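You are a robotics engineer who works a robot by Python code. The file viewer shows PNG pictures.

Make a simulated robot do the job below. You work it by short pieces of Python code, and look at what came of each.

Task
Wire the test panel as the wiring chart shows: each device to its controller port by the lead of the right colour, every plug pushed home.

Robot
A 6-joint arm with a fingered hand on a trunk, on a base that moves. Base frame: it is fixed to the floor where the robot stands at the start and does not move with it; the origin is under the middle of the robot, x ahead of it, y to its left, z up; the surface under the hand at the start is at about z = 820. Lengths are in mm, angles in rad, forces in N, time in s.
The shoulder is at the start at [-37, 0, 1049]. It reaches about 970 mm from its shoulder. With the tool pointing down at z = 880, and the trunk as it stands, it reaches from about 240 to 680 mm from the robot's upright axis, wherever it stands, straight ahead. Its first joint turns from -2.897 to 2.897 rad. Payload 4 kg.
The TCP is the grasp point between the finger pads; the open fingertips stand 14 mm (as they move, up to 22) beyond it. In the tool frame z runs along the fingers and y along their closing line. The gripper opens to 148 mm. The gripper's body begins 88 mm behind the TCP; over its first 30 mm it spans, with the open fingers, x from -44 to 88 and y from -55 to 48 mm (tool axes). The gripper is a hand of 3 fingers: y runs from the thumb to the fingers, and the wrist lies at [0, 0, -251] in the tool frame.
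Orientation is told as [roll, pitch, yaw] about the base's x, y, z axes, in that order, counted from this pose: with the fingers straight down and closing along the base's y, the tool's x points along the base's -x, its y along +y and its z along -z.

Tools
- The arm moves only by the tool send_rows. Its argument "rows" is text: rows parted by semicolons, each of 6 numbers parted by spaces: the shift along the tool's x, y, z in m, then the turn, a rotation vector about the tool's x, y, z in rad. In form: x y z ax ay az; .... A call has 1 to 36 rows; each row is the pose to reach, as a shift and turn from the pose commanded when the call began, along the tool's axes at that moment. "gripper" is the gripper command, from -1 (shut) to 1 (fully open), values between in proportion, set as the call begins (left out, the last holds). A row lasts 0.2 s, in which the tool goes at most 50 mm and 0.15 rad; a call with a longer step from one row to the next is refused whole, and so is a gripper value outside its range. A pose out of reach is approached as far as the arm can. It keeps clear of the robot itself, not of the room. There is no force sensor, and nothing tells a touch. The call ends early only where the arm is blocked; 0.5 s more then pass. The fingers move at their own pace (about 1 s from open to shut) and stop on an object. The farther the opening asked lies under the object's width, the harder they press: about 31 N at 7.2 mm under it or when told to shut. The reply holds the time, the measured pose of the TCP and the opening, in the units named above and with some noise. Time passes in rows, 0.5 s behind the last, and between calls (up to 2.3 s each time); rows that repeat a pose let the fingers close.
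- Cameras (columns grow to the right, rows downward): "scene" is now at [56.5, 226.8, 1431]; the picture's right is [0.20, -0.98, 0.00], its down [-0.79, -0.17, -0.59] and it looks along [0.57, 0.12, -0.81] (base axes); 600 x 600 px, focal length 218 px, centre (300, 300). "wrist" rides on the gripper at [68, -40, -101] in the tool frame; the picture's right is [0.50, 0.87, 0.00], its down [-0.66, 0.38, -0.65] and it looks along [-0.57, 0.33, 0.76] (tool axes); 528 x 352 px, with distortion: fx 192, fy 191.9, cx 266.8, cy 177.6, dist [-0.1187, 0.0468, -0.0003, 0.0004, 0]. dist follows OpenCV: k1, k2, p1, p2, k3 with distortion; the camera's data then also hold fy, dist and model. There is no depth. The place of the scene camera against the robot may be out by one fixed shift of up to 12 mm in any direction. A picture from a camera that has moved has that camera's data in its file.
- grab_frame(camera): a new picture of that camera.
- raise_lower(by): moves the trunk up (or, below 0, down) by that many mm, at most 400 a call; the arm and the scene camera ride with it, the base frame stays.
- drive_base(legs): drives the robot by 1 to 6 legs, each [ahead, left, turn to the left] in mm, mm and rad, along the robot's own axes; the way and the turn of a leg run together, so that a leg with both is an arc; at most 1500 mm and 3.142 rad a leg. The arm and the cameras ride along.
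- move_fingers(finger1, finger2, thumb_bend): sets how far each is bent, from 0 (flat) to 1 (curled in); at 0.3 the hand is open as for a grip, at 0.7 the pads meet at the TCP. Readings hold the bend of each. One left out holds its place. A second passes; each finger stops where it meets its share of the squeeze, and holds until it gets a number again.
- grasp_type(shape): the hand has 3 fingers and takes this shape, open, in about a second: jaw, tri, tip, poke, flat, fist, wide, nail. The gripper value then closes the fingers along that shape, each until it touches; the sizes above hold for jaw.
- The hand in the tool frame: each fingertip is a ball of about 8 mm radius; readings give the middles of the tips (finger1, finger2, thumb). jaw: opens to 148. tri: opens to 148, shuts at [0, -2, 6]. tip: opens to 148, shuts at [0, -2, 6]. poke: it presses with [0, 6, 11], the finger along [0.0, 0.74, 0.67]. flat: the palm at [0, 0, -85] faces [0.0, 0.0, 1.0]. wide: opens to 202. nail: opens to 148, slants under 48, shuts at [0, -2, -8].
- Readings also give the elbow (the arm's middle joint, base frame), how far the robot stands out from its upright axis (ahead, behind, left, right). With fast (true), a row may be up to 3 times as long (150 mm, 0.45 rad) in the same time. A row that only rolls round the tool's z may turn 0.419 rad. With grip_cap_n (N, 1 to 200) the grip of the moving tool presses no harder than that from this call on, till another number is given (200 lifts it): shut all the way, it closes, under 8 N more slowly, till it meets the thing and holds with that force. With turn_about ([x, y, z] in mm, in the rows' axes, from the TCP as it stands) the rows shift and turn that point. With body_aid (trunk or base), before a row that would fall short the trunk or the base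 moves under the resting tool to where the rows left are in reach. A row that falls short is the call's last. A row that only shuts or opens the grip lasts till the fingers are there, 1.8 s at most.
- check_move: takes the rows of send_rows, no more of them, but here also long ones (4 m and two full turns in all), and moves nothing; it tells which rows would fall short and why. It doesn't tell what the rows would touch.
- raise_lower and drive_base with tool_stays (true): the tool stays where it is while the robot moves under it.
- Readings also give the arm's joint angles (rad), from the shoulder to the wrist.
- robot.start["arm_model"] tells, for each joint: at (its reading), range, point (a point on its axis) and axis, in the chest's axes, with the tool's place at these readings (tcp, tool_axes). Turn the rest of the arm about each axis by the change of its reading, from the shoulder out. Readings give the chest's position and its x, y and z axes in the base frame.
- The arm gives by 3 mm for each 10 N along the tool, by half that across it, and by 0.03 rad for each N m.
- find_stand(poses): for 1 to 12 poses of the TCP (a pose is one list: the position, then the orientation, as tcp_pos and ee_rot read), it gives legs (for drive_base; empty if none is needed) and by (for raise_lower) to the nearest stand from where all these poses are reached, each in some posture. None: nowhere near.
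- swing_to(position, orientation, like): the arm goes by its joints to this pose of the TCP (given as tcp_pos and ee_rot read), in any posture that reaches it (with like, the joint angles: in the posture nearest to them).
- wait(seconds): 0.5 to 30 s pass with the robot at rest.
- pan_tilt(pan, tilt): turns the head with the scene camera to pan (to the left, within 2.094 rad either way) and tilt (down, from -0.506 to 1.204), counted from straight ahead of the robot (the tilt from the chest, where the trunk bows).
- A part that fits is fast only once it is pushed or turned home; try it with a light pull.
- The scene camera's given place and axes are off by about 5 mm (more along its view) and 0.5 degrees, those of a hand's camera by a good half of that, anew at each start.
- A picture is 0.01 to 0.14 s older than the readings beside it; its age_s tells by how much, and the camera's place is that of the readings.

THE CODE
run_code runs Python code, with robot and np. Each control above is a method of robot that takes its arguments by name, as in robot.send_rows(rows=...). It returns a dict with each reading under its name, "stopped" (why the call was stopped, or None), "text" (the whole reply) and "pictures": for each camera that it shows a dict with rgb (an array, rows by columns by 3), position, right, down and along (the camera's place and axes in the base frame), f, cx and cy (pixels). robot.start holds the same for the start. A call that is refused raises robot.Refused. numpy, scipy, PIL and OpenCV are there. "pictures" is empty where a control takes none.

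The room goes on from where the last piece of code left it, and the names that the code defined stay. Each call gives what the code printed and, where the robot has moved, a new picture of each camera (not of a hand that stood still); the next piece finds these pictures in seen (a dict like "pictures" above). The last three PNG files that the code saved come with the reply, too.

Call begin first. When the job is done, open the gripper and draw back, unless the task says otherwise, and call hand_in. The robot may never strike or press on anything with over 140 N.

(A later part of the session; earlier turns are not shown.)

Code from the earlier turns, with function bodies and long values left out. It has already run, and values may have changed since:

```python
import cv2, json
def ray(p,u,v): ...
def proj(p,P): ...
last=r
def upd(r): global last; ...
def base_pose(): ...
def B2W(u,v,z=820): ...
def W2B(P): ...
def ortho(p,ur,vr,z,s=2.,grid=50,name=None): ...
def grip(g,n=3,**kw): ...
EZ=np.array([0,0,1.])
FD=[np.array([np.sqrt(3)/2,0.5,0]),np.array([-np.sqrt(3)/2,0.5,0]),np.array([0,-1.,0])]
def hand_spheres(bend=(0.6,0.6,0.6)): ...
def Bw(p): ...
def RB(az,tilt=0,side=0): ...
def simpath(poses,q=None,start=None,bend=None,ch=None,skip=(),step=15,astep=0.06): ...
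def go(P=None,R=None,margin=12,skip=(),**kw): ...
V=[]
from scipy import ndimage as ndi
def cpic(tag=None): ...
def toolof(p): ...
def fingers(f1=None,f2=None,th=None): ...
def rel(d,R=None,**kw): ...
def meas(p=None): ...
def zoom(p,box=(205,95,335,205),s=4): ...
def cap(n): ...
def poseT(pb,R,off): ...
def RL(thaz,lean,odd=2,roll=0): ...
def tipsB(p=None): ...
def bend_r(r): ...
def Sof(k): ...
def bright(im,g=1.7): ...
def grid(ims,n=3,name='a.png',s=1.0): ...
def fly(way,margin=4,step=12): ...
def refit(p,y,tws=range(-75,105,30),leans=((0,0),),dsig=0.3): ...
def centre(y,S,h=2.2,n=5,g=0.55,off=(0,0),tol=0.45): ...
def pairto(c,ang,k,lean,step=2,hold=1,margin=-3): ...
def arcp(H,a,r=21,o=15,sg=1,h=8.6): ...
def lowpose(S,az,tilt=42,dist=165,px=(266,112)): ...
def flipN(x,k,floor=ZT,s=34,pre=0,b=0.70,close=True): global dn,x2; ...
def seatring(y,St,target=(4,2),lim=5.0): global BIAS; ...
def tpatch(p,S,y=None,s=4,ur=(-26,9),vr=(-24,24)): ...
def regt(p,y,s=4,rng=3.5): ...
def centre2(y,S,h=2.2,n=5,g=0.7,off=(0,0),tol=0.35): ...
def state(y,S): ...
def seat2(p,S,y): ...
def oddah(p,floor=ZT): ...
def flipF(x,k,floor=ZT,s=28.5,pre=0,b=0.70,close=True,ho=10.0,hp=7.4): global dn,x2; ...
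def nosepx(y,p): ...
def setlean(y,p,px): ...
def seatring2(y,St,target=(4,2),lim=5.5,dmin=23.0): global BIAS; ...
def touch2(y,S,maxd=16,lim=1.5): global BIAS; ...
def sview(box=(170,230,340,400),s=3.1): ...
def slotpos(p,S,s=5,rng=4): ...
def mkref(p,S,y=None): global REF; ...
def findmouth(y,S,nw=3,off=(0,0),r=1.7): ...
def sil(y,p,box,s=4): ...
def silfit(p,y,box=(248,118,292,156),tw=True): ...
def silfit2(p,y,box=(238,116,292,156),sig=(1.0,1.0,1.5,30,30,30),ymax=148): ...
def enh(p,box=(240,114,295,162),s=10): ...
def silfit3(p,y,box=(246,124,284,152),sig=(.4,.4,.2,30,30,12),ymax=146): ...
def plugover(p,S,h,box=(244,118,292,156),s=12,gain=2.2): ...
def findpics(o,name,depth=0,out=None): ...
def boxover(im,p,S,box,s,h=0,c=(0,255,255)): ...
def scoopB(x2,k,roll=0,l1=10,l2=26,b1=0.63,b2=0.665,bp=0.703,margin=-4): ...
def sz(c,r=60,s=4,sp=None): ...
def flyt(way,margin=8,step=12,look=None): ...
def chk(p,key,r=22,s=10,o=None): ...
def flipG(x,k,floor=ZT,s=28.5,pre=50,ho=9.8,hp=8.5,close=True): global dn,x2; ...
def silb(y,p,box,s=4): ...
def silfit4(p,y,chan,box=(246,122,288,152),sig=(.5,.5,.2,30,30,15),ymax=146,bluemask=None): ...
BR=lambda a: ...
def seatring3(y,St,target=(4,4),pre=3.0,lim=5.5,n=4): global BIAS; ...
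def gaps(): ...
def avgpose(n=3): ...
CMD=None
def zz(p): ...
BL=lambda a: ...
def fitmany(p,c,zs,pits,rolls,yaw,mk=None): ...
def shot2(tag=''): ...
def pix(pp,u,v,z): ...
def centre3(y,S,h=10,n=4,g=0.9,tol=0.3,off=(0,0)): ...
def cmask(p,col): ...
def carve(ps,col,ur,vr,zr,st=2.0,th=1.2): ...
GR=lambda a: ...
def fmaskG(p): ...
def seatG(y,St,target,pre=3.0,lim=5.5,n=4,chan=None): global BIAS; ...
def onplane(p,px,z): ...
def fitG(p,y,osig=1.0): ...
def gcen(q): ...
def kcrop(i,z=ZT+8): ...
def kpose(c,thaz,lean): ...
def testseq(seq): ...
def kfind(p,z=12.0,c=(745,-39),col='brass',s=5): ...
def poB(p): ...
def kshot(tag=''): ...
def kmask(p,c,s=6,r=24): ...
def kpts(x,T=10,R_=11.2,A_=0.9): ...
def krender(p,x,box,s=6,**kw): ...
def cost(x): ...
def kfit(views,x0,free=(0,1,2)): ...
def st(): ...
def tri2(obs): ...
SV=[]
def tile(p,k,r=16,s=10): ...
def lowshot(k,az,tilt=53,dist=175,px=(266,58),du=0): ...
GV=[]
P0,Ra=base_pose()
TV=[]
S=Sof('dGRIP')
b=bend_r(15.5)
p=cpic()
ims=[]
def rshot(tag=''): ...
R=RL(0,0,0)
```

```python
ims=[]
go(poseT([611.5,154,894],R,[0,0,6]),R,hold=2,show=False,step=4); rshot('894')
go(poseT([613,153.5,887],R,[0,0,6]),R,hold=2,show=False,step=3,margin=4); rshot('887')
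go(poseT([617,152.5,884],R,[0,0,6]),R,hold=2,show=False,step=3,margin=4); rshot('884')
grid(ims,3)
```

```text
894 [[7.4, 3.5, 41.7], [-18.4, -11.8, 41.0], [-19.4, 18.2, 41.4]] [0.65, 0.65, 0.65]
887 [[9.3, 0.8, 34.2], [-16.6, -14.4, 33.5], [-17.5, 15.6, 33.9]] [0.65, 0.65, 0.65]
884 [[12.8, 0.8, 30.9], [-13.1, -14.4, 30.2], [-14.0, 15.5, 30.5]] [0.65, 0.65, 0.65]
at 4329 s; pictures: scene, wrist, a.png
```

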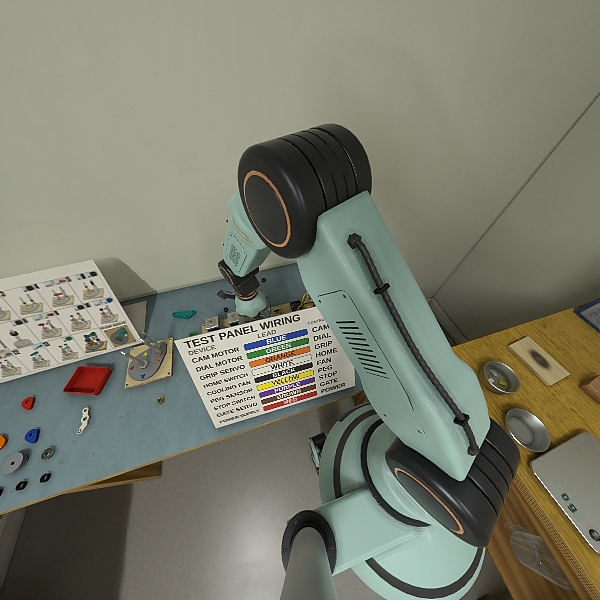

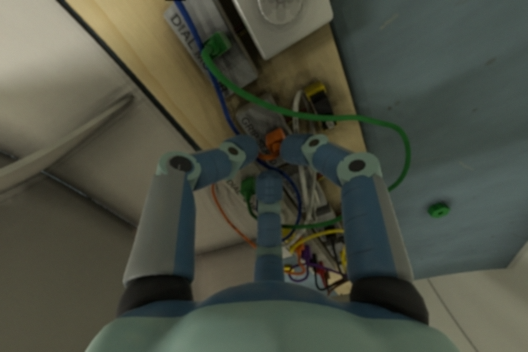

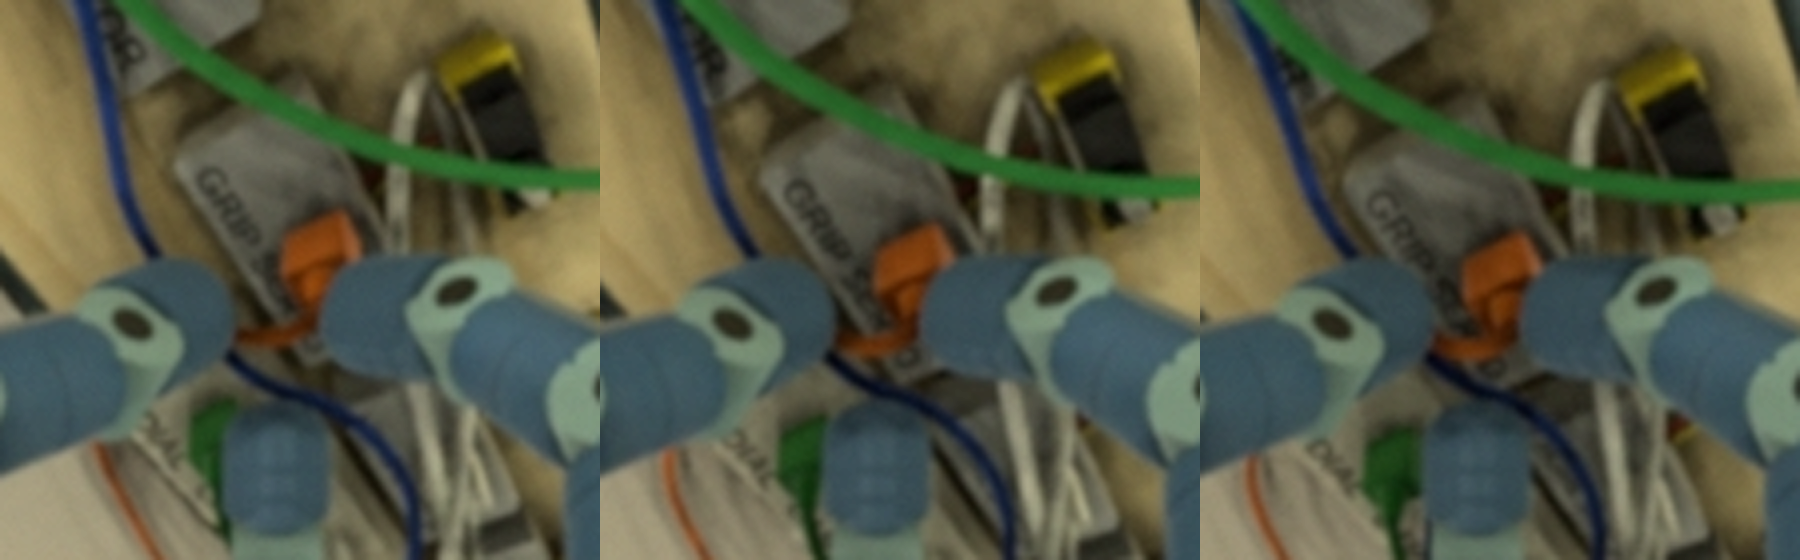

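```python
def omask(p):
    a=np.asarray(p['rgb']).astype(float)+2; return ((a[...,0]>1.45*a[...,1])&(a[...,1]>1.5*a[...,2])).astype(np.float32)
def bmask(p):
    a=np.asarray(p['rgb']).astype(float)+2; return ((a[...,2]>1.5*a[...,1])&(a[...,2]>1.9*a[...,0])).astype(np.float32)
views=TV+[SV[1][1],SV[2][1]]+GV
def best(P,mk):
    W=B2W(P[:,0],P[:,1],P[:,2]); sc=np.zeros(len(P))
    for p in views:
        q=proj(p,W); m=cv2.GaussianBlur(mk(p),(0,0),1.5); sc+=ndi.map_coordinates(m,[q[:,1],q[:,0]],order=1)
    return P[np.argmax(sc)],sc.max()
OC=[]
for u in (616,612,608,604,600,590,580,570,560,545):
    g=np.array([[u,v,z] for v in np.arange(140,175,.5) for z in np.arange(878,920,.5)]); b,sc=best(g,omask); OC.append(b); print('o',b,round(sc,1))
BC=[]
for v in (220,200,180,165,150,135,120,105):
    g=np.array([[u,v,z] for u in np.arange(570,625,.5) for z in np.arange(860,920,.5)]); b,sc=best(g,bmask); BC.append(b); print('b',b,round(sc,1))
p=cpic(); z=bright(zoom(p,(170,70,350,230),6),1.5).copy()
for C_,col in ((OC,(255,255,0)),(BC,(0,255,255))):
    for b in C_:
        q=(proj(p,Bw(b))-[170,70]+0.5)*6; cv2.circle(z,(int(q[0]),int(q[1])),4,col,-1)
z=boxover(z,p,S,(170,70,350,230),6)
grid([z],1)
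```

```text
o [616.  154.  890.5] 6.5
o [612. 156. 896.] 5.9
o [608.  157.5 898.5] 6.0
o [604.  158.5 899.5] 5.6
o [600. 160. 901.] 4.5
o [590.  162.  901.5] 3.4
o [580.  164.  902.5] 3.7
o [570.  165.5 903. ] 4.4
o [560.  166.  902.5] 4.8
o [545.  163.  898.5] 4.4
b [608.5 220.  896. ] 3.1
b [602.  200.  903.5] 2.4
b [598.5 180.  914.5] 2.1
b [602.  165.  894.5] 1.9
b [605. 150. 917.] 1.9
b [599. 135. 894.] 2.0
b [587.  120.  880.5] 2.4
b [580.5 105.  870.5] 2.8
at 4329 s; pictures: a.png
```

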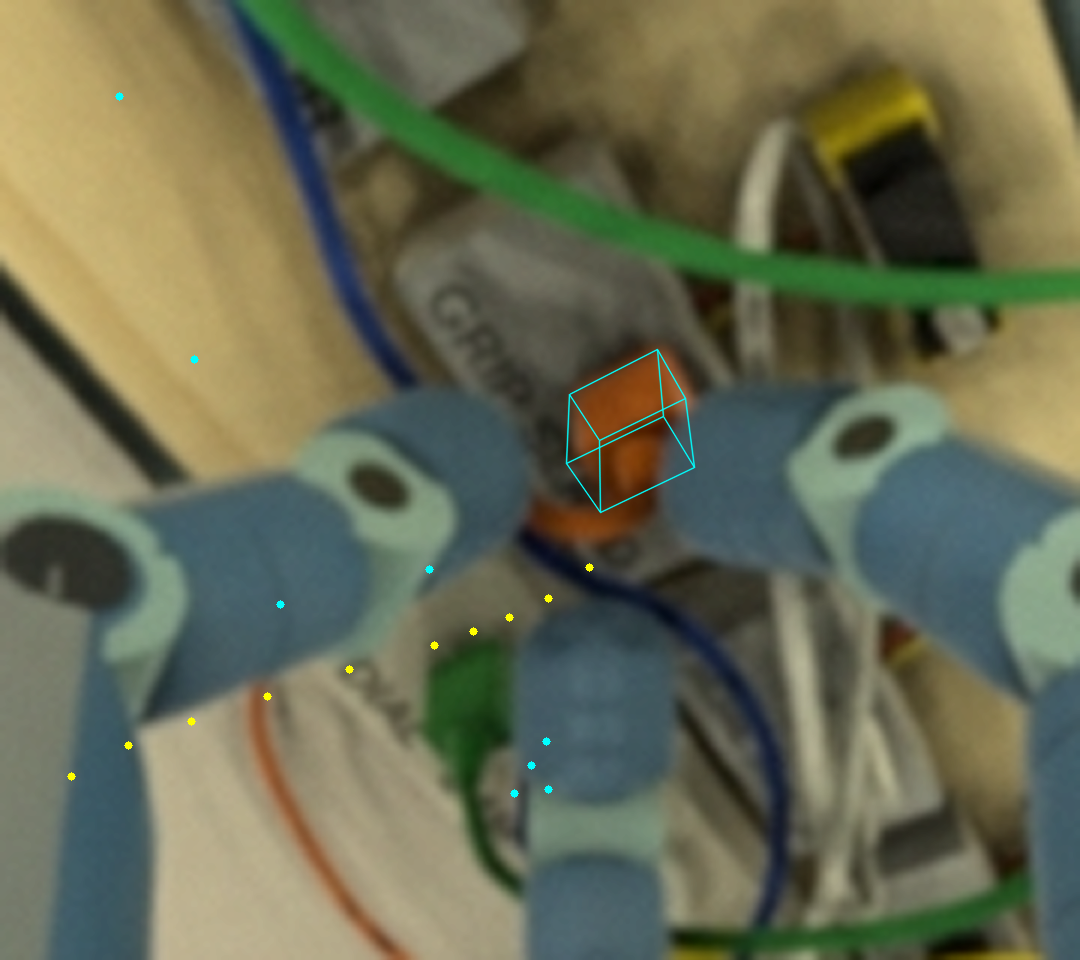

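```python
ims=[]
go(poseT([614,153,892],R,[0,0,6]),R,hold=0,show=False,step=4,margin=4)
go(poseT([612,153,912],R,[0,0,6]),R,hold=2,show=False,step=6,margin=4); rshot('912')
go(poseT([615,153,950],R,[0,0,6]),R,hold=2,show=False,step=12,margin=4); rshot('950')
r=upd(robot.grasp_type(shape='poke')); print(last['bend'],last['fingertips']); p=cpic(); ims.append(np.asarray(p['rgb']))
grid(ims,3)
```

```text
912 [[7.9, 1.4, 59.6], [-18.0, -13.8, 58.9], [-18.9, 16.1, 59.3]] [0.65, 0.65, 0.65]
950 [[11.3, 1.0, 96.0], [-14.5, -14.2, 95.2], [-15.5, 15.7, 95.6]] [0.65, 0.65, 0.65]
[0.78, 0.77, 0.93] [[14.5, 7.3, -28.9], [-15.1, 8.3, -27.9], [-0.5, 1.9, 5.0]]
at 4334 s; pictures: scene, wrist, a.png
```

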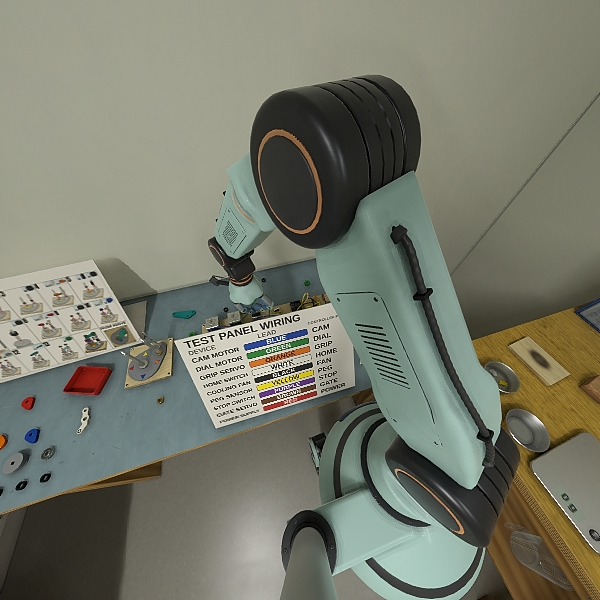

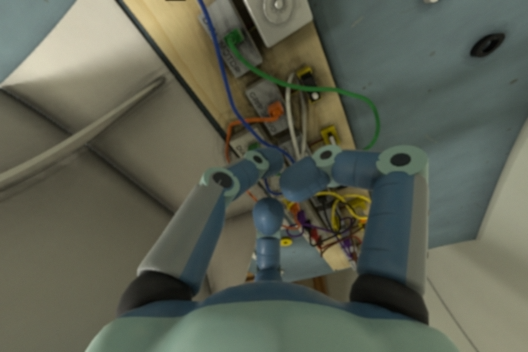

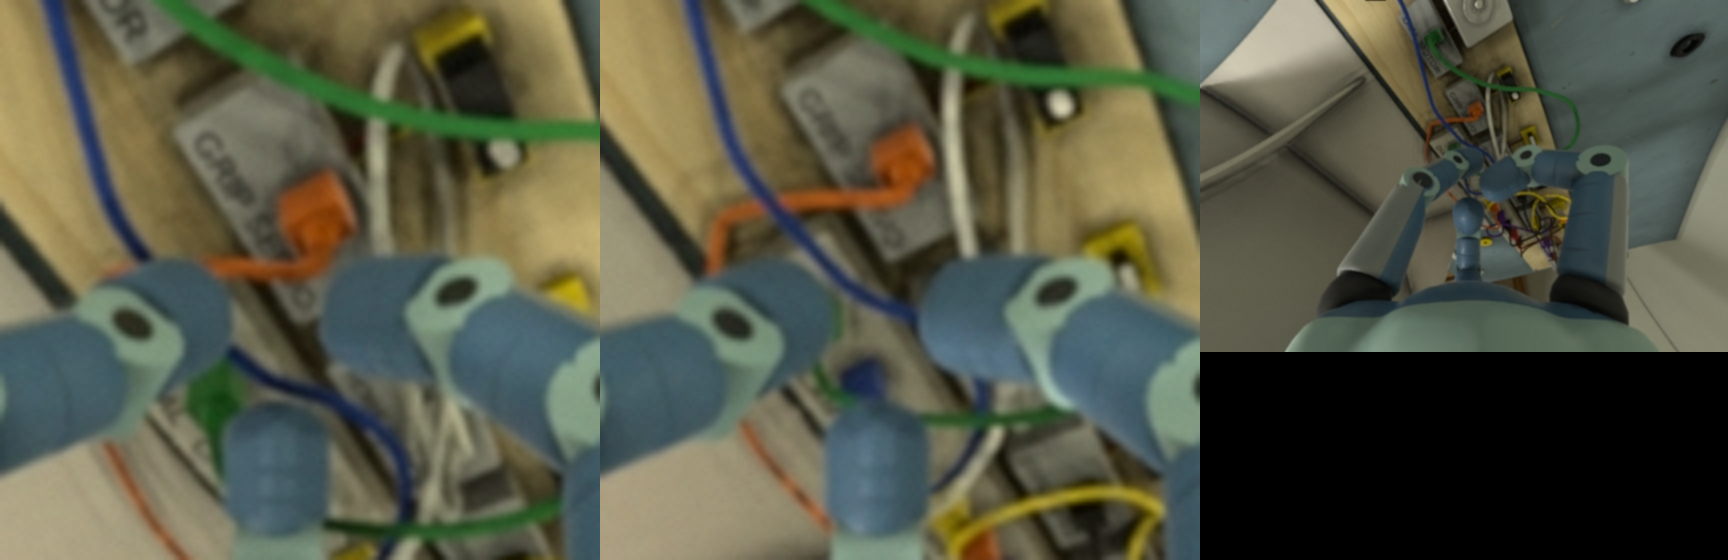

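```python
upd(robot.wait(seconds=1)); print(last['bend'],last['fingertips'])
ppoke=cpic()
grip(-0.6,5) if False else None
ims=[]
rel([0,0,25],show=False)
P,R_,el=lowpose(Sof('dGRIP')+[0,0,4],-97,tilt=52,dist=175,px=(266,58))
s=simpath([(P+[0,0,35],R_),(P,R_)],bend=[0.6]*3); print(s['ok'],s['clear'])
go(P+[0,0,35],R_,show=False); go(P,R_,hold=3,show=False,step=20); p=cpic(); GV.append(p)
ims.append(tile(p,'dGRIP',r=30,s=10)); ims.append(tile(GV[0],'dGRIP',r=30,s=10))
grid(ims,2)
```

```text
[0.78, 0.78, 0.9] [[16.4, 8.8, -32.0], [-16.6, 8.5, -32.3], [0.4, 0.5, 6.2]]
True (31.0, 'shC', 'cam')
at 4339 s; pictures: scene, wrist, a.png
```

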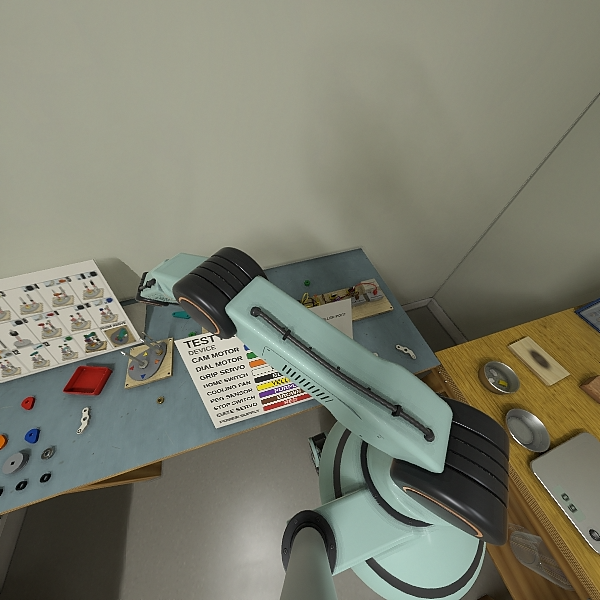

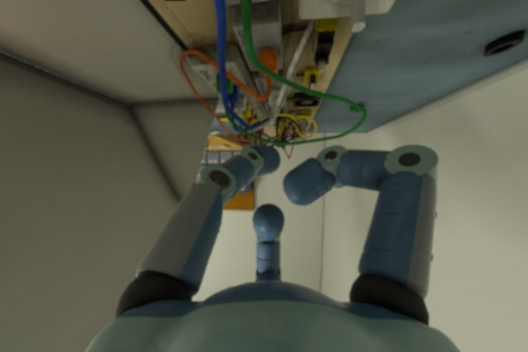

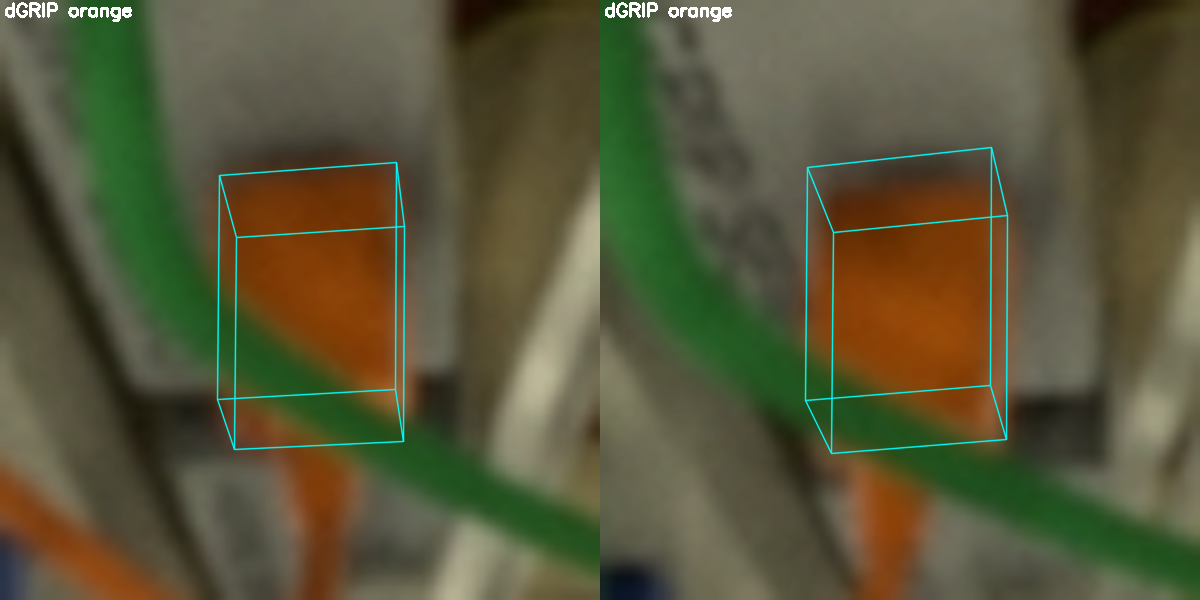

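```python
p=ppoke; Pt,Rt=toolof(p)
for nm,px in (('f1 dip',(327,155)),('f1 pip',(400,160))):
    o,d=ray(p,*px); o=Rt.T@(o-Pt); d=Rt.T@d; n=np.cross(FD[0],EZ); 
    for off in (-8,8):
        t=(off-o@n)/(d@n); x=o+t*d; print(nm,off,round(x@FD[0],1),round(x[2],1))
print(np.round(FD,2)); print(np.round(hand_spheres((0.7,0.7,0.73))[20:30],1))
P0,Ra=base_pose(); go(P0+[0,0,60],RB(-100,10),show=False)
for azs in ((-150,-200),(-150,-200,-225),(-150,-200,-240),(-40,20,60),(-40,20,80),(-40,20,100),(-40,20,80,120)):
    seq=[(poseT([640,152,1000],RB(a),[0,0,6]),RB(a)) for a in azs]; Rl=RB(azs[-1]); seq.append((poseT([629,152.4,874],Rl,[0,0,6]),Rl))
    s=simpath(seq,bend=[0.8,0.8,0.73]); print(azs,s['ok'],s['clear'],s.get('jm'),np.round(s['q'],1))
```

```text
f1 dip -8 38.0 -5.5
f1 dip 8 38.4 -26.0
f1 pip -8 69.8 -32.1
f1 pip 8 63.6 -47.1
[[ 0.9  0.5  0. ]
 [-0.9  0.5  0. ]
 [ 0.  -1.   0. ]]
[[   0.   -38.9  -77.     9.5    0. ]
 [   0.   -39.9  -64.     9.5    0. ]
 [   0.   -40.8  -51.     9.5    0. ]
 [   0.   -41.8  -38.     9.5    0. ]
 [   0.   -34.8  -27.5    9.5    0. ]
 [   0.   -27.8  -17.1    9.5    0. ]
 [   0.   -20.8   -6.6    9.5    0. ]
 [   0.   -11.8   -2.3    9.5    0. ]
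 [   0.    -2.9    2.     8.    -1. ]
 [   0.   -30.  -103.    23.     1. ]]
(-150, -200) True (9.9, 'sv1', 'finger') 0.08 [-0.4  0.7  0.   1.7 -0.1  0.6  2.9]
(-150, -200, -225) False (8.6, 'sv1', 'finger') -0.36 [-0.4  0.7  0.   1.7 -0.1  0.6  3.4]
(-150, -200, -240) False (8.4, 'sv1', 'finger') -0.62 [-0.4  0.7  0.   1.7 -0.1  0.6  3.6]
(-40, 20, 60) True (12.8, 'sv1', 'finger') 0.82 [-0.4  0.7  0.   1.7 -0.1  0.6 -1.6]
(-40, 20, 80) True (9.9, 'sv1', 'finger') 0.82 [-0.4  0.7  0.   1.7 -0.1  0.6 -2. ]
(-40, 20, 100) True (8.7, 'sv1', 'finger') 0.67 [-0.4  0.7  0.   1.7 -0.1  0.6 -2.3]
(-40, 20, 80, 120) True (8.4, 'sv1', 'finger') 0.32 [-0.4  0.7  0.   1.7 -0.1  0.6 -2.7]
at 4341 s; pictures: scene, wrist
```

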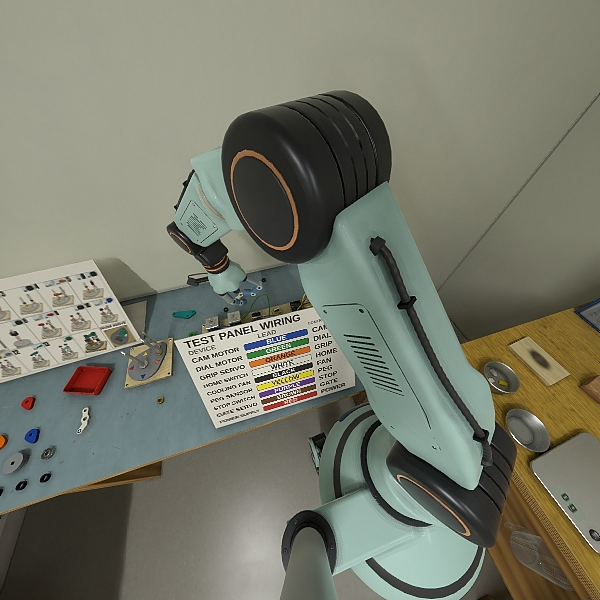

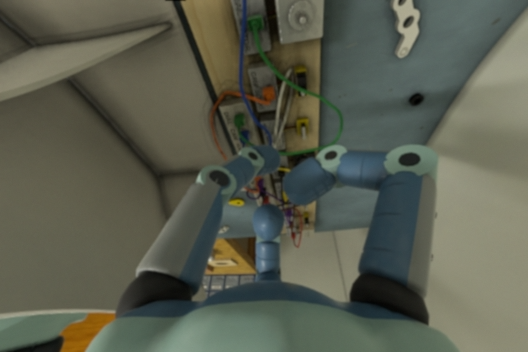

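```python
cap(200)
print(last['bend'],last['fingertips'])
for a in (-40,20,80):
    go(poseT([640,152,1000],RB(a),[0,0,6]),RB(a),show=False,astep=0.14)
R=RL(-10,-8,2)
go(poseT([627,152.4,950],R,[0,0.5,6]),R,show=False,hold=2)
ims=[]
def pshot(tag=''):
    p=cpic(); z=bright(zoom(p,(210,80,330,200),5),1.5).copy(); ims.append(boxover(z,p,S,(210,80,330,200),5)); print(tag,np.round(tipsB(p)[2]-S,1).tolist(),last['bend'],last['fingertips'][2]); return p
p=pshot('950')
go(poseT([626.5,152.4,915],R,[0,0.5,6]),R,show=False,hold=2,step=12); p=pshot('915')
go(poseT([626.5,152.4,898],R,[0,0.5,6]),R,show=False,hold=2,step=6); p=pshot('898')
grid(ims,3)
```

```text
[0.78, 0.78, 0.9] [[16.4, 8.8, -32.0], [-16.6, 8.5, -32.3], [0.4, 0.5, 6.2]]
950 [4.8, -0.5, 96.5] [0.78, 0.78, 0.9] [0.4, 0.5, 6.2]
915 [4.7, 0.5, 62.3] [0.78, 0.78, 0.9] [0.4, 0.5, 6.2]
898 [4.7, 0.2, 44.6] [0.78, 0.78, 0.9] [0.4, 0.5, 6.2]
at 4351 s; pictures: scene, wrist, a.png
```

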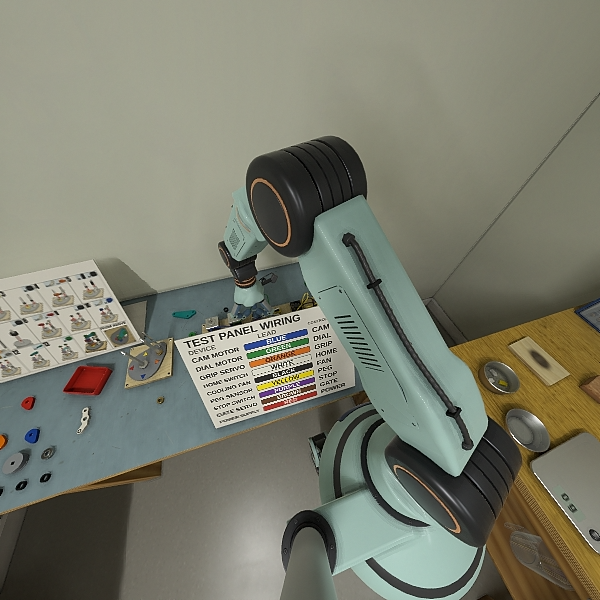

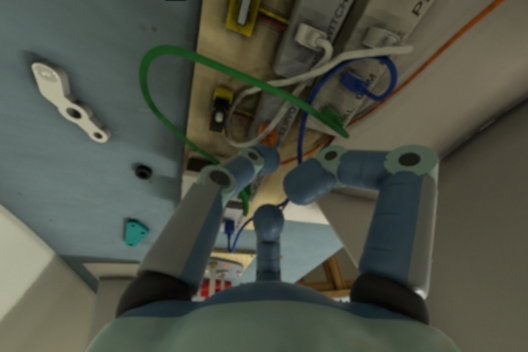

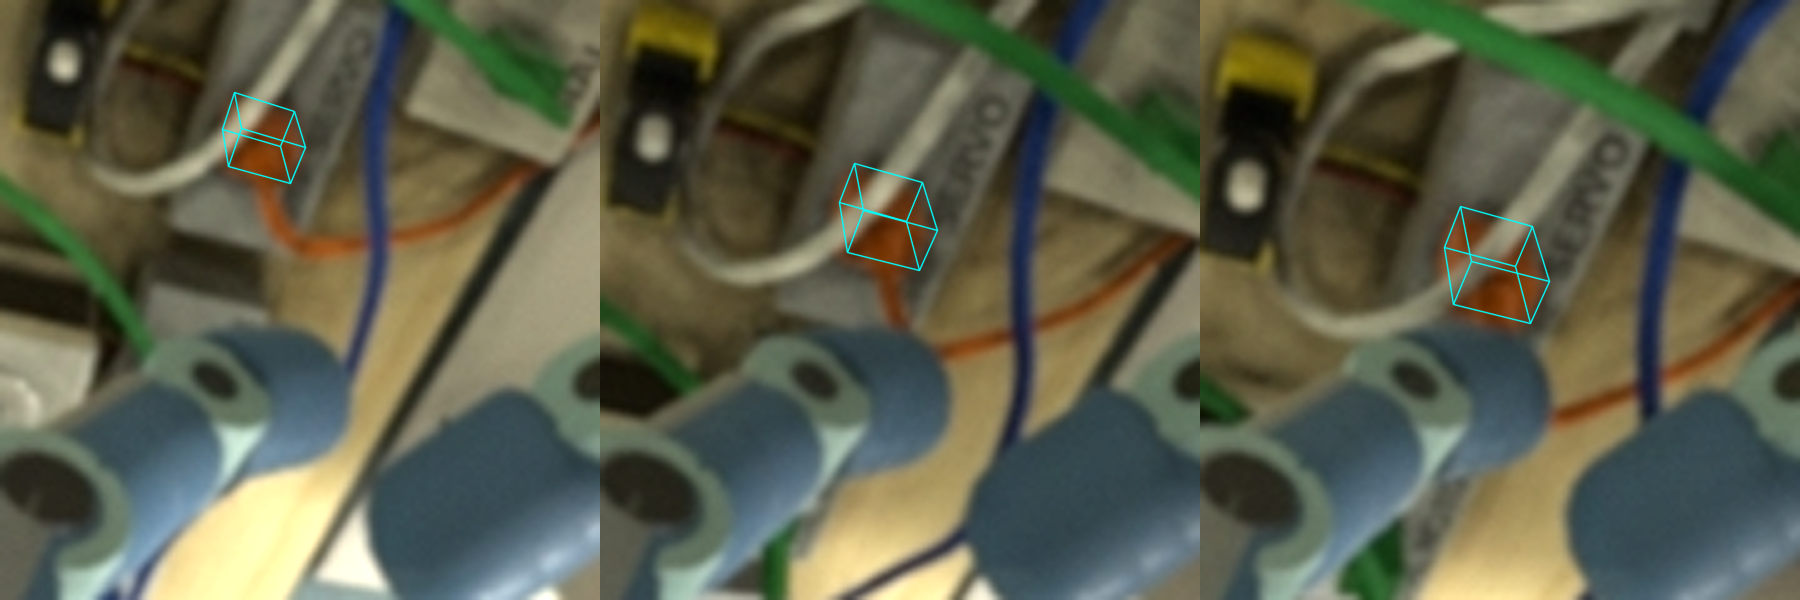

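```python
ims=[]
go(poseT([630,152.4,893],R,[0,0.5,6]),R,show=False,hold=1,step=3,margin=4); p=pshot('893')
go(poseT([630.5,152.4,886],R,[0,0.5,6]),R,show=False,hold=2,step=3,margin=4); p=pshot('886')
go(poseT([631.5,152.4,881],R,[0,0.5,6]),R,show=False,hold=3,step=2,margin=4); p=pshot('881')
grid(ims,3)
```

```text
893 [7.6, 0.1, 40.6] [0.78, 0.78, 0.9] [0.4, 0.5, 6.2]
886 [9.6, -0.5, 33.7] [0.78, 0.78, 0.9] [0.4, 0.5, 6.2]
881 [8.8, -0.5, 27.8] [0.78, 0.78, 0.9] [0.4, 0.5, 6.2]
at 4354 s; pictures: scene, wrist, a.png
```

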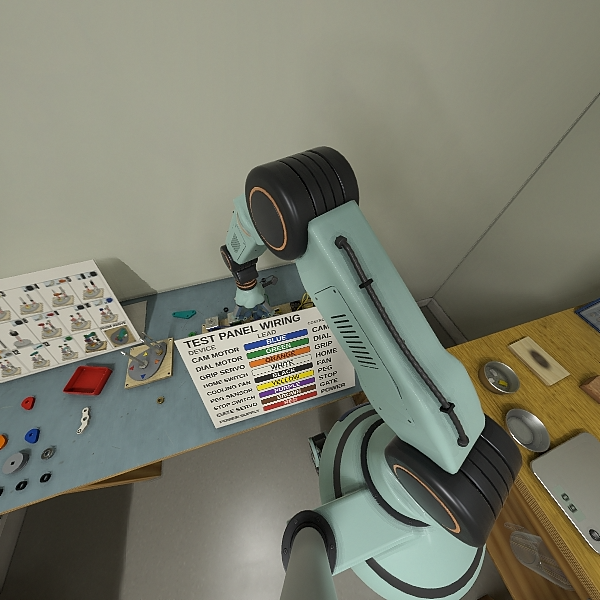

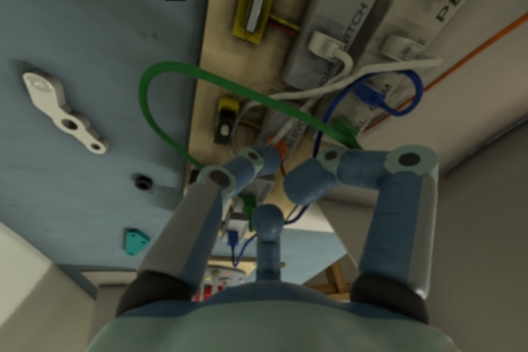

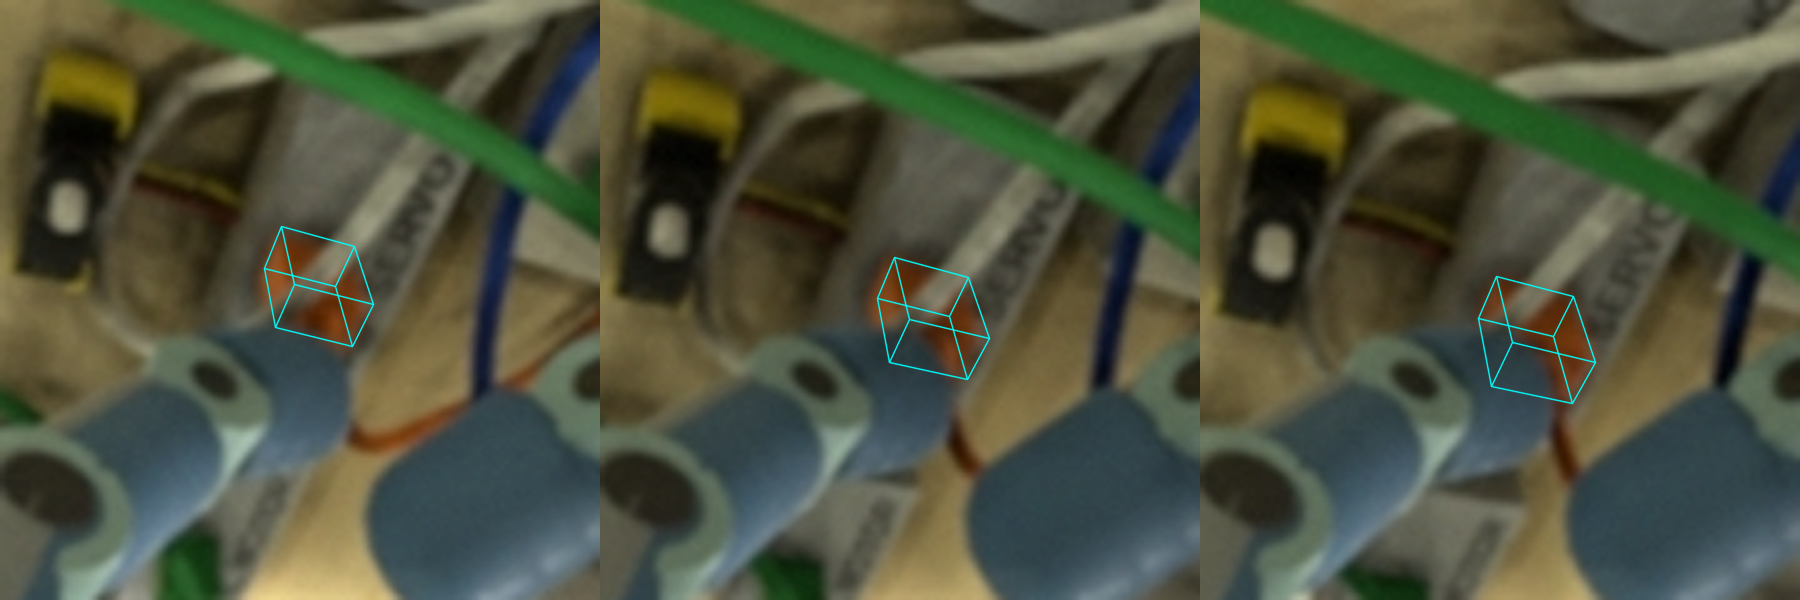

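```python
ims=[]
rel([0.7,0,0],hold=2,show=False)
BIAS=meas()[0]-CMD[0]; print(np.round(BIAS,1))
for i in range(9):
    rel([0,0,-1.3],hold=2,show=False); p=cpic(); er=W2B(meas(p)[0]-CMD[0]-BIAS); T=tipsB(p)[2]-S
    print(i,'tip',np.round(T,1),'er',np.round(er,1),last['fingertips'][2],last['bend'])
    if i in (1,3,5): pshot()
    if er[2]>4.5 or T[2]<21 or T[0]>13 or abs(T[1])>3.5: break
pshot('end')
grid(ims,4,s=0.8)
```

```text
[-0.7 -0.8 -1.2]
0 tip [10.5 -2.1 26. ] er [ 0.3 -1.   0.3] [0.4, 0.5, 6.2] [0.78, 0.78, 0.9]
1 tip [10.6  0.7 26. ] er [0.4 1.8 1.6] [0.4, 0.5, 6.2] [0.78, 0.78, 0.88]
 [10.6, 0.7, 26.0] [0.78, 0.78, 0.88] [0.4, 0.5, 6.2]
2 tip [11.2  0.1 23.4] er [1.  1.2 0.3] [0.4, 0.5, 6.2] [0.78, 0.78, 0.88]
3 tip [11.1 -0.1 23. ] er [0.9 1.  1.2] [0.4, 0.5, 6.2] [0.78, 0.78, 0.88]
 [11.1, -0.1, 23.0] [0.78, 0.78, 0.88] [0.4, 0.5, 6.2]
4 tip [10.5 -0.8 21.6] er [0.3 0.3 1.2] [0.4, 0.5, 6.2] [0.78, 0.78, 0.89]
5 tip [11.4  0.6 21.1] er [1.6 1.7 1.8] [0.4, 1.0, 6.1] [0.78, 0.78, 0.91]
 [11.4, 0.6, 21.1] [0.78, 0.78, 0.91] [0.4, 1.0, 6.1]
6 tip [13.2  1.1 18. ] er [1.6 1.7 1.7] [-0.4, -1.0, 7.6] [0.78, 0.78, 0.9]
end [13.2, 1.1, 18.0] [0.78, 0.78, 0.9] [-0.4, -1.0, 7.6]
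at 4361 s; pictures: scene, wrist, a.png
```

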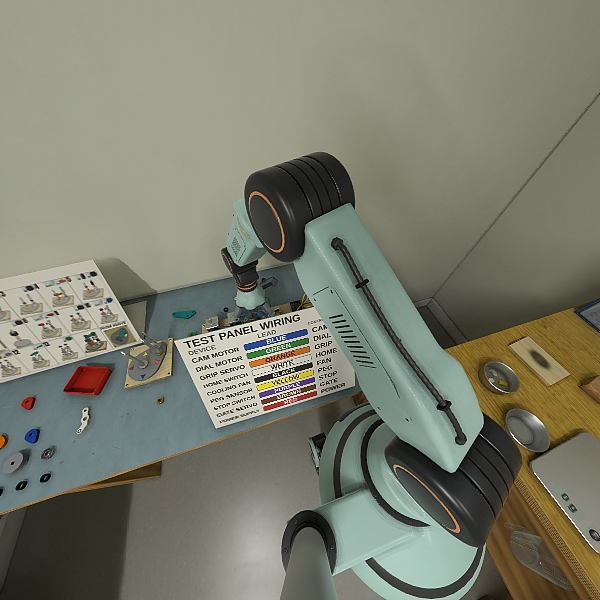

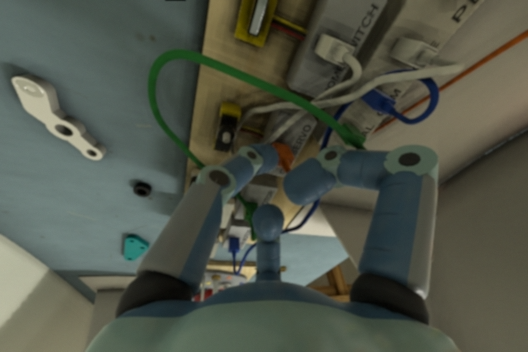

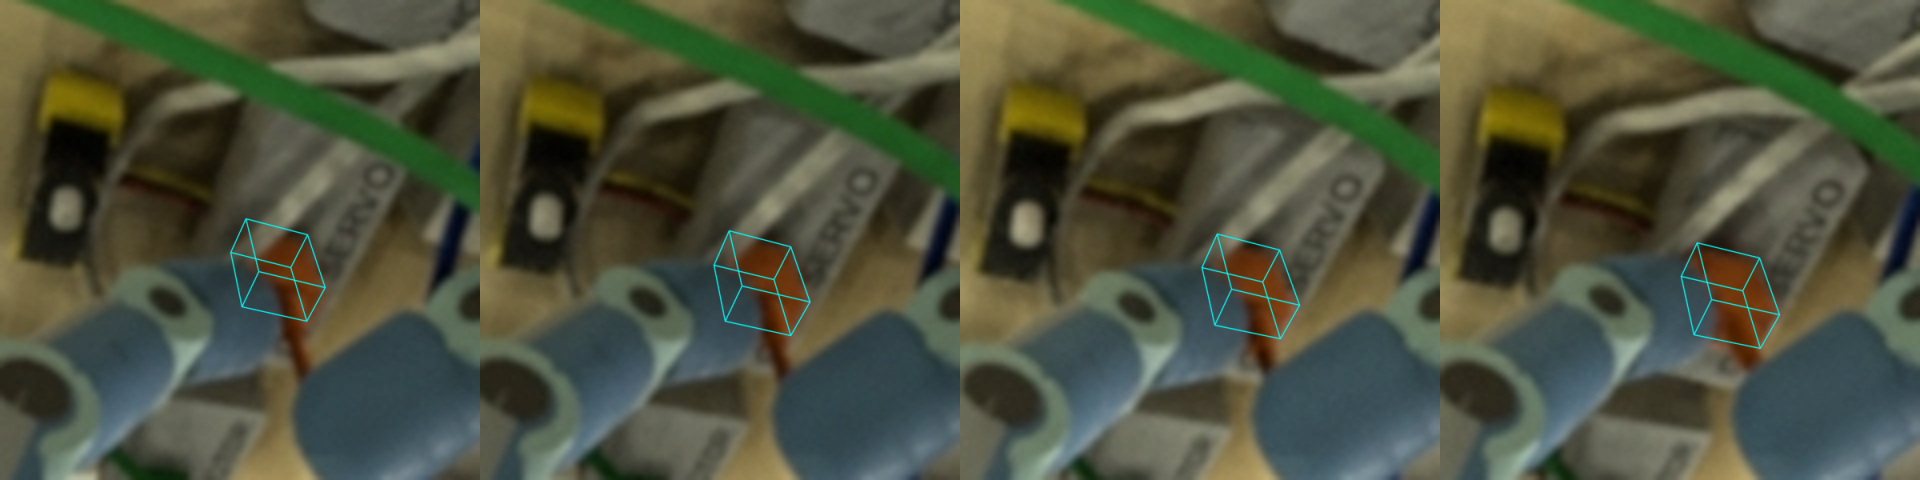

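```python
ims=[]
rel(Bw([4,0,1.5]),hold=1,show=False,step=2); pshot('off')
rel(Bw([0,0,12]),hold=1,show=False,step=4); pshot('up1')
rel(Bw([-2,0,20]),hold=1,show=False,step=6); pshot('up2')
rel(Bw([0,0,50]),hold=2,show=False,step=12); pshot('up3')
grid(ims,4,s=0.8)
```

```text
off [14.5, 0.2, 21.7] [0.78, 0.78, 0.91] [0.1, 1.6, 5.7]
up1 [14.0, 0.9, 33.2] [0.78, 0.78, 0.91] [0.1, 1.6, 5.7]
up2 [12.2, 0.6, 52.5] [0.78, 0.78, 0.91] [0.1, 1.6, 5.7]
up3 [12.5, -0.1, 102.8] [0.78, 0.78, 0.91] [0.1, 1.6, 5.7]
at 4365 s; pictures: scene, wrist, a.png
```

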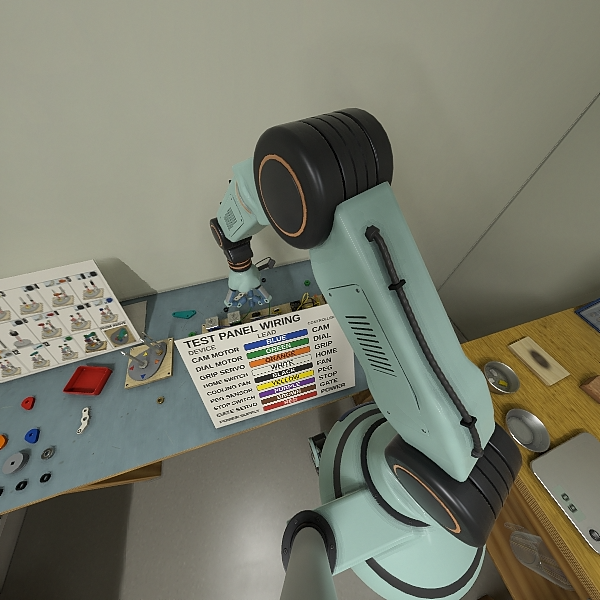

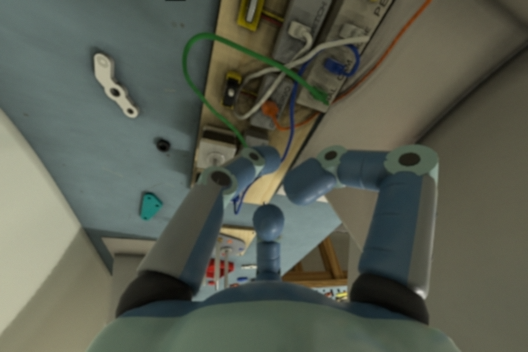

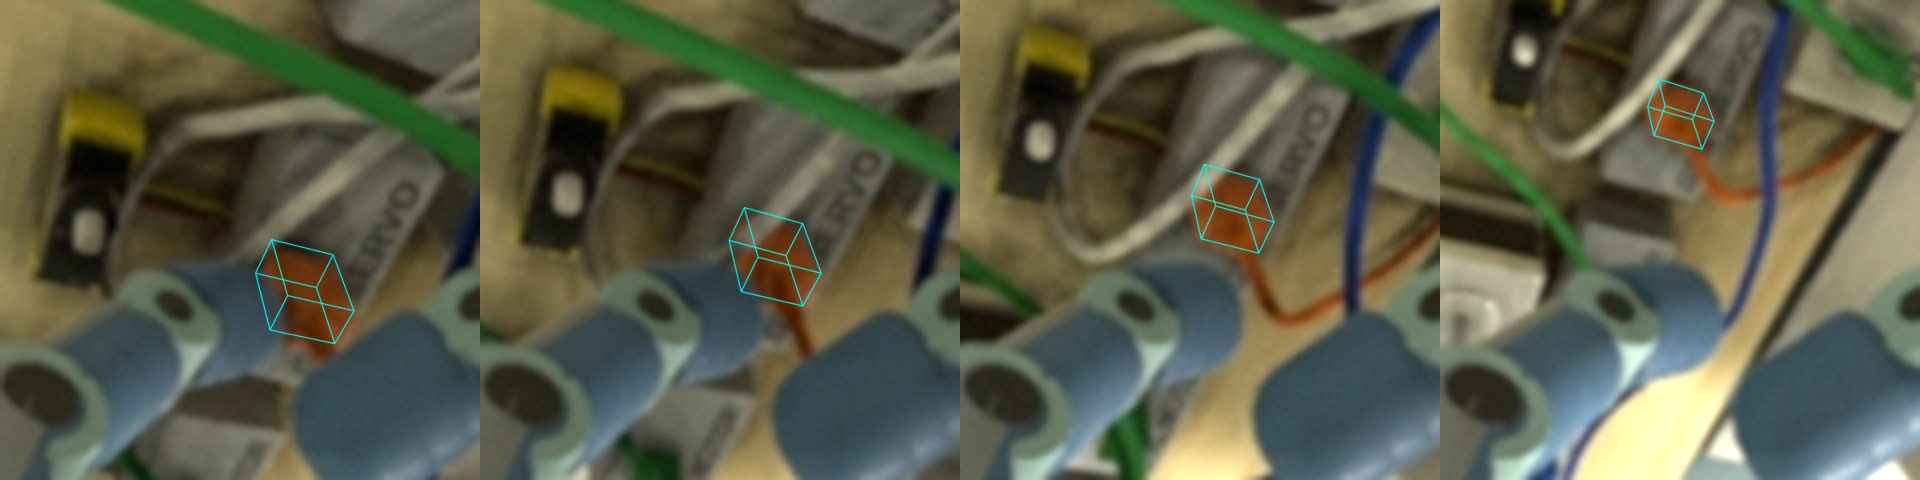

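```python
rel([0,0,40],show=False)
upd(robot.grasp_type(shape='jaw')) if False else None
ims=[]
for az in (100,88):
    try:
        p=lowshot('dGRIP',az,tilt=52,dist=175); GV.append(p); ims.append(tile(p,'dGRIP',r=30,s=8))
    except RuntimeError as e: print(e)
for a in (80,20,-40,-97):
    go(poseT([650,152,1010],RB(a),[0,0,6]),RB(a),show=False,astep=0.14)
for az in (-97,-105):
    p=lowshot('dGRIP',az,tilt=52,dist=175); GV.append(p); ims.append(tile(p,'dGRIP',r=30,s=8))
grid(ims,4)
```

```text
path check: {'ok': np.False_, 'why': '', 'q': array([-0. ,  0.7,  0. ,  1.8,  1.1,  1.1, -3.6]), 'clear': (96.3, 'pegc', 'cam'), 'jm': np.float64(-0.58), 'dq': np.float64(0.08)}
path check: {'ok': np.False_, 'why': '', 'q': array([-0. ,  0.6,  0. ,  2. ,  1.3,  1. , -3.6]), 'clear': (71.8, 'chart', 'wrist'), 'jm': np.float64(-0.64), 'dq': np.float64(0.09)}
dGRIP -97 [626. 171. 942.] 30
dGRIP -105 [628. 170. 942.] 30
at 4379 s; pictures: scene, wrist, a.png
```

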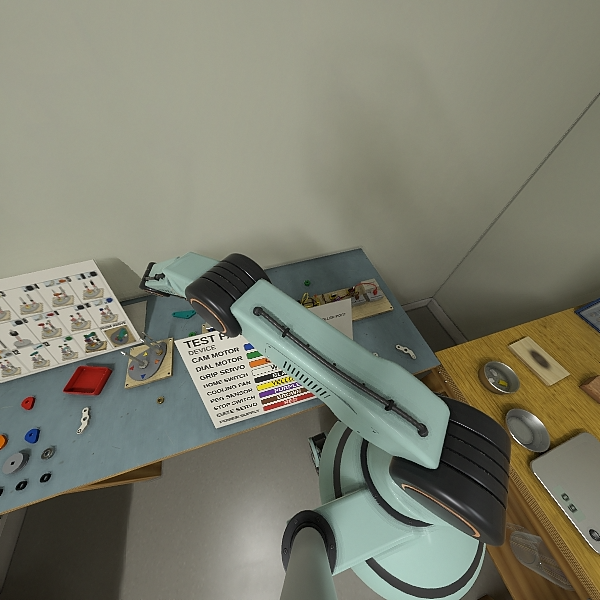

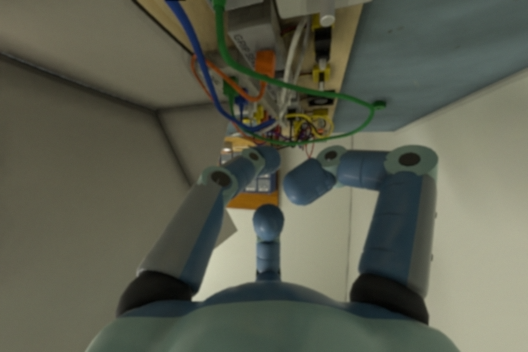

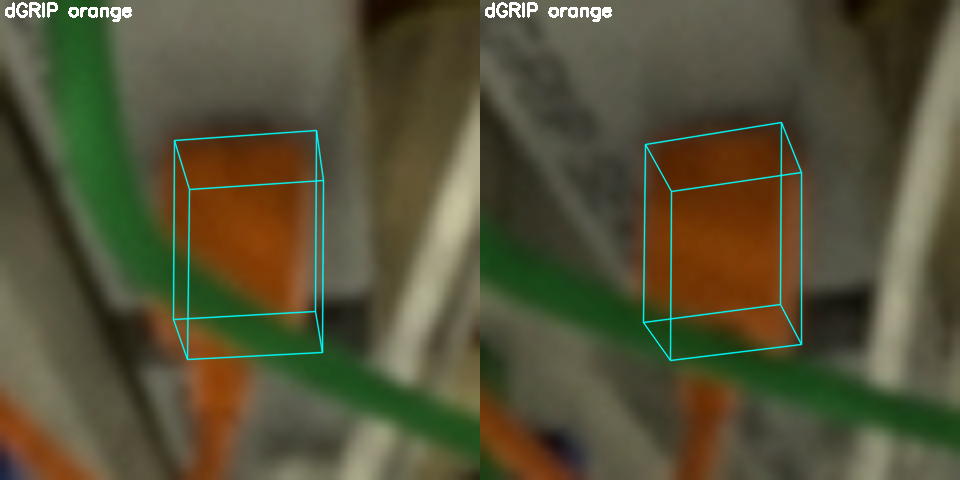

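```python
for i in list(range(552,574,2))+list(range(2630,2650,2)):
    r=V[i]['r']; T=np.array(r['fingertips']); Pt,Rt=meas(V[i]); c=W2B(Pt+Rt@T.mean(0)); S_=Sof('dGRIP') if i<1000 else Sof('cDIAL')
    print(i,r['bend'],np.round(np.linalg.norm(T[:,:2]-T[:,:2].mean(0),axis=1),1),np.round(c-S_,1),'lean',np.round(np.degrees(np.arccos(-Rt[2,2]))))
P0,Ra=base_pose(); go(P0+[0,0,50],RB(-110,20),show=False)
upd(robot.grasp_type(shape='jaw')); fingers(0.6,0.6,0.6)
TV=[]; ims=[]
for az,tilt,dist,px in ((-100,0,200,(266,90)),(-180,0,200,(266,90)),(-180,25,200,(266,90)),(-110,25,200,(266,90))):
    P,R_,el=lowpose(Sof('dGRIP')+[-8,0,10],az,tilt=tilt,dist=dist,px=px)
    go(P,R_,hold=3,show=False); p=cpic(); TV.append(p)
    ims.append(bright(ortho(p,(540,720),(70,250),885,s=4.5,grid=20),1.4))
grid(ims,2)
```

```text
552 [0.69, 0.7, 0.7] [10.1  8.7  8.2] [ 4.7  7.6 60.3] lean 14.0
554 [0.69, 0.7, 0.7] [10.1  8.7  8.2] [ 4.3  7.9 59.1] lean 14.0
556 [0.69, 0.7, 0.7] [10.1  8.7  8.2] [ 5.1  7.6 58. ] lean 14.0
558 [0.69, 0.7, 0.7] [10.1  8.7  8.2] [ 3.5  7.3 56.6] lean 14.0
560 [0.69, 0.7, 0.7] [10.1  8.7  8.2] [ 4.2  7.1 56.3] lean 14.0
562 [0.69, 0.7, 0.7] [10.6  9.2  7.7] [ 4.6  7.1 55.4] lean 14.0
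564 [0.7, 0.69, 0.7] [11.   9.2  8.6] [ 4.7  6.3 55. ] lean 14.0
566 [0.7, 0.69, 0.7] [9.2 9.1 8.8] [ 4.4  6.4 54. ] lean 14.0
568 [0.7, 0.69, 0.7] [9.2 9.1 8.8] [ 3.9  6.7 52.6] lean 14.0
570 [0.71, 0.69, 0.7] [8.5 9.7 9.3] [ 4.2  5.1 51.9] lean 14.0
572 [0.72, 0.68, 0.7] [ 8.2 10.1 10.2] [ 3.1  5.8 52. ] lean 13.0
2630 [0.69, 0.68, 0.69] [ 9.1 10.5  9.9] [32.6 26.5 59.7] lean 4.0
2632 [0.69, 0.68, 0.69] [ 9.1 10.5  9.9] [29.  26.1 56.2] lean 4.0
2634 [0.69, 0.68, 0.69] [ 9.1 10.5  9.9] [29.  26.2 55.5] lean 4.0
2636 [0.69, 0.68, 0.69] [ 9.1 10.5  9.9] [28.8 26.7 53.5] lean 4.0
2638 [0.69, 0.68, 0.69] [ 8.9 10.4  9.9] [29.3 25.6 54. ] lean 4.0
2640 [0.69, 0.68, 0.69] [ 8.9 10.4  9.9] [29.1 26.6 53.3] lean 4.0
2642 [0.69, 0.68, 0.69] [ 8.9 10.4  9.9] [29.9 26.2 52.1] lean 4.0
2644 [0.69, 0.68, 0.69] [ 8.9 10.4  9.9] [29.1 26.  50.8] lean 4.0
2646 [0.69, 0.68, 0.69] [ 9.  10.2  9.7] [28.7 26.3 50.6] lean 4.0
2648 [0.69, 0.69, 0.69] [ 9.5 10.4  9.7] [27.8 26.2 50.8] lean 4.0
at 4391 s; pictures: scene, wrist, a.png
```

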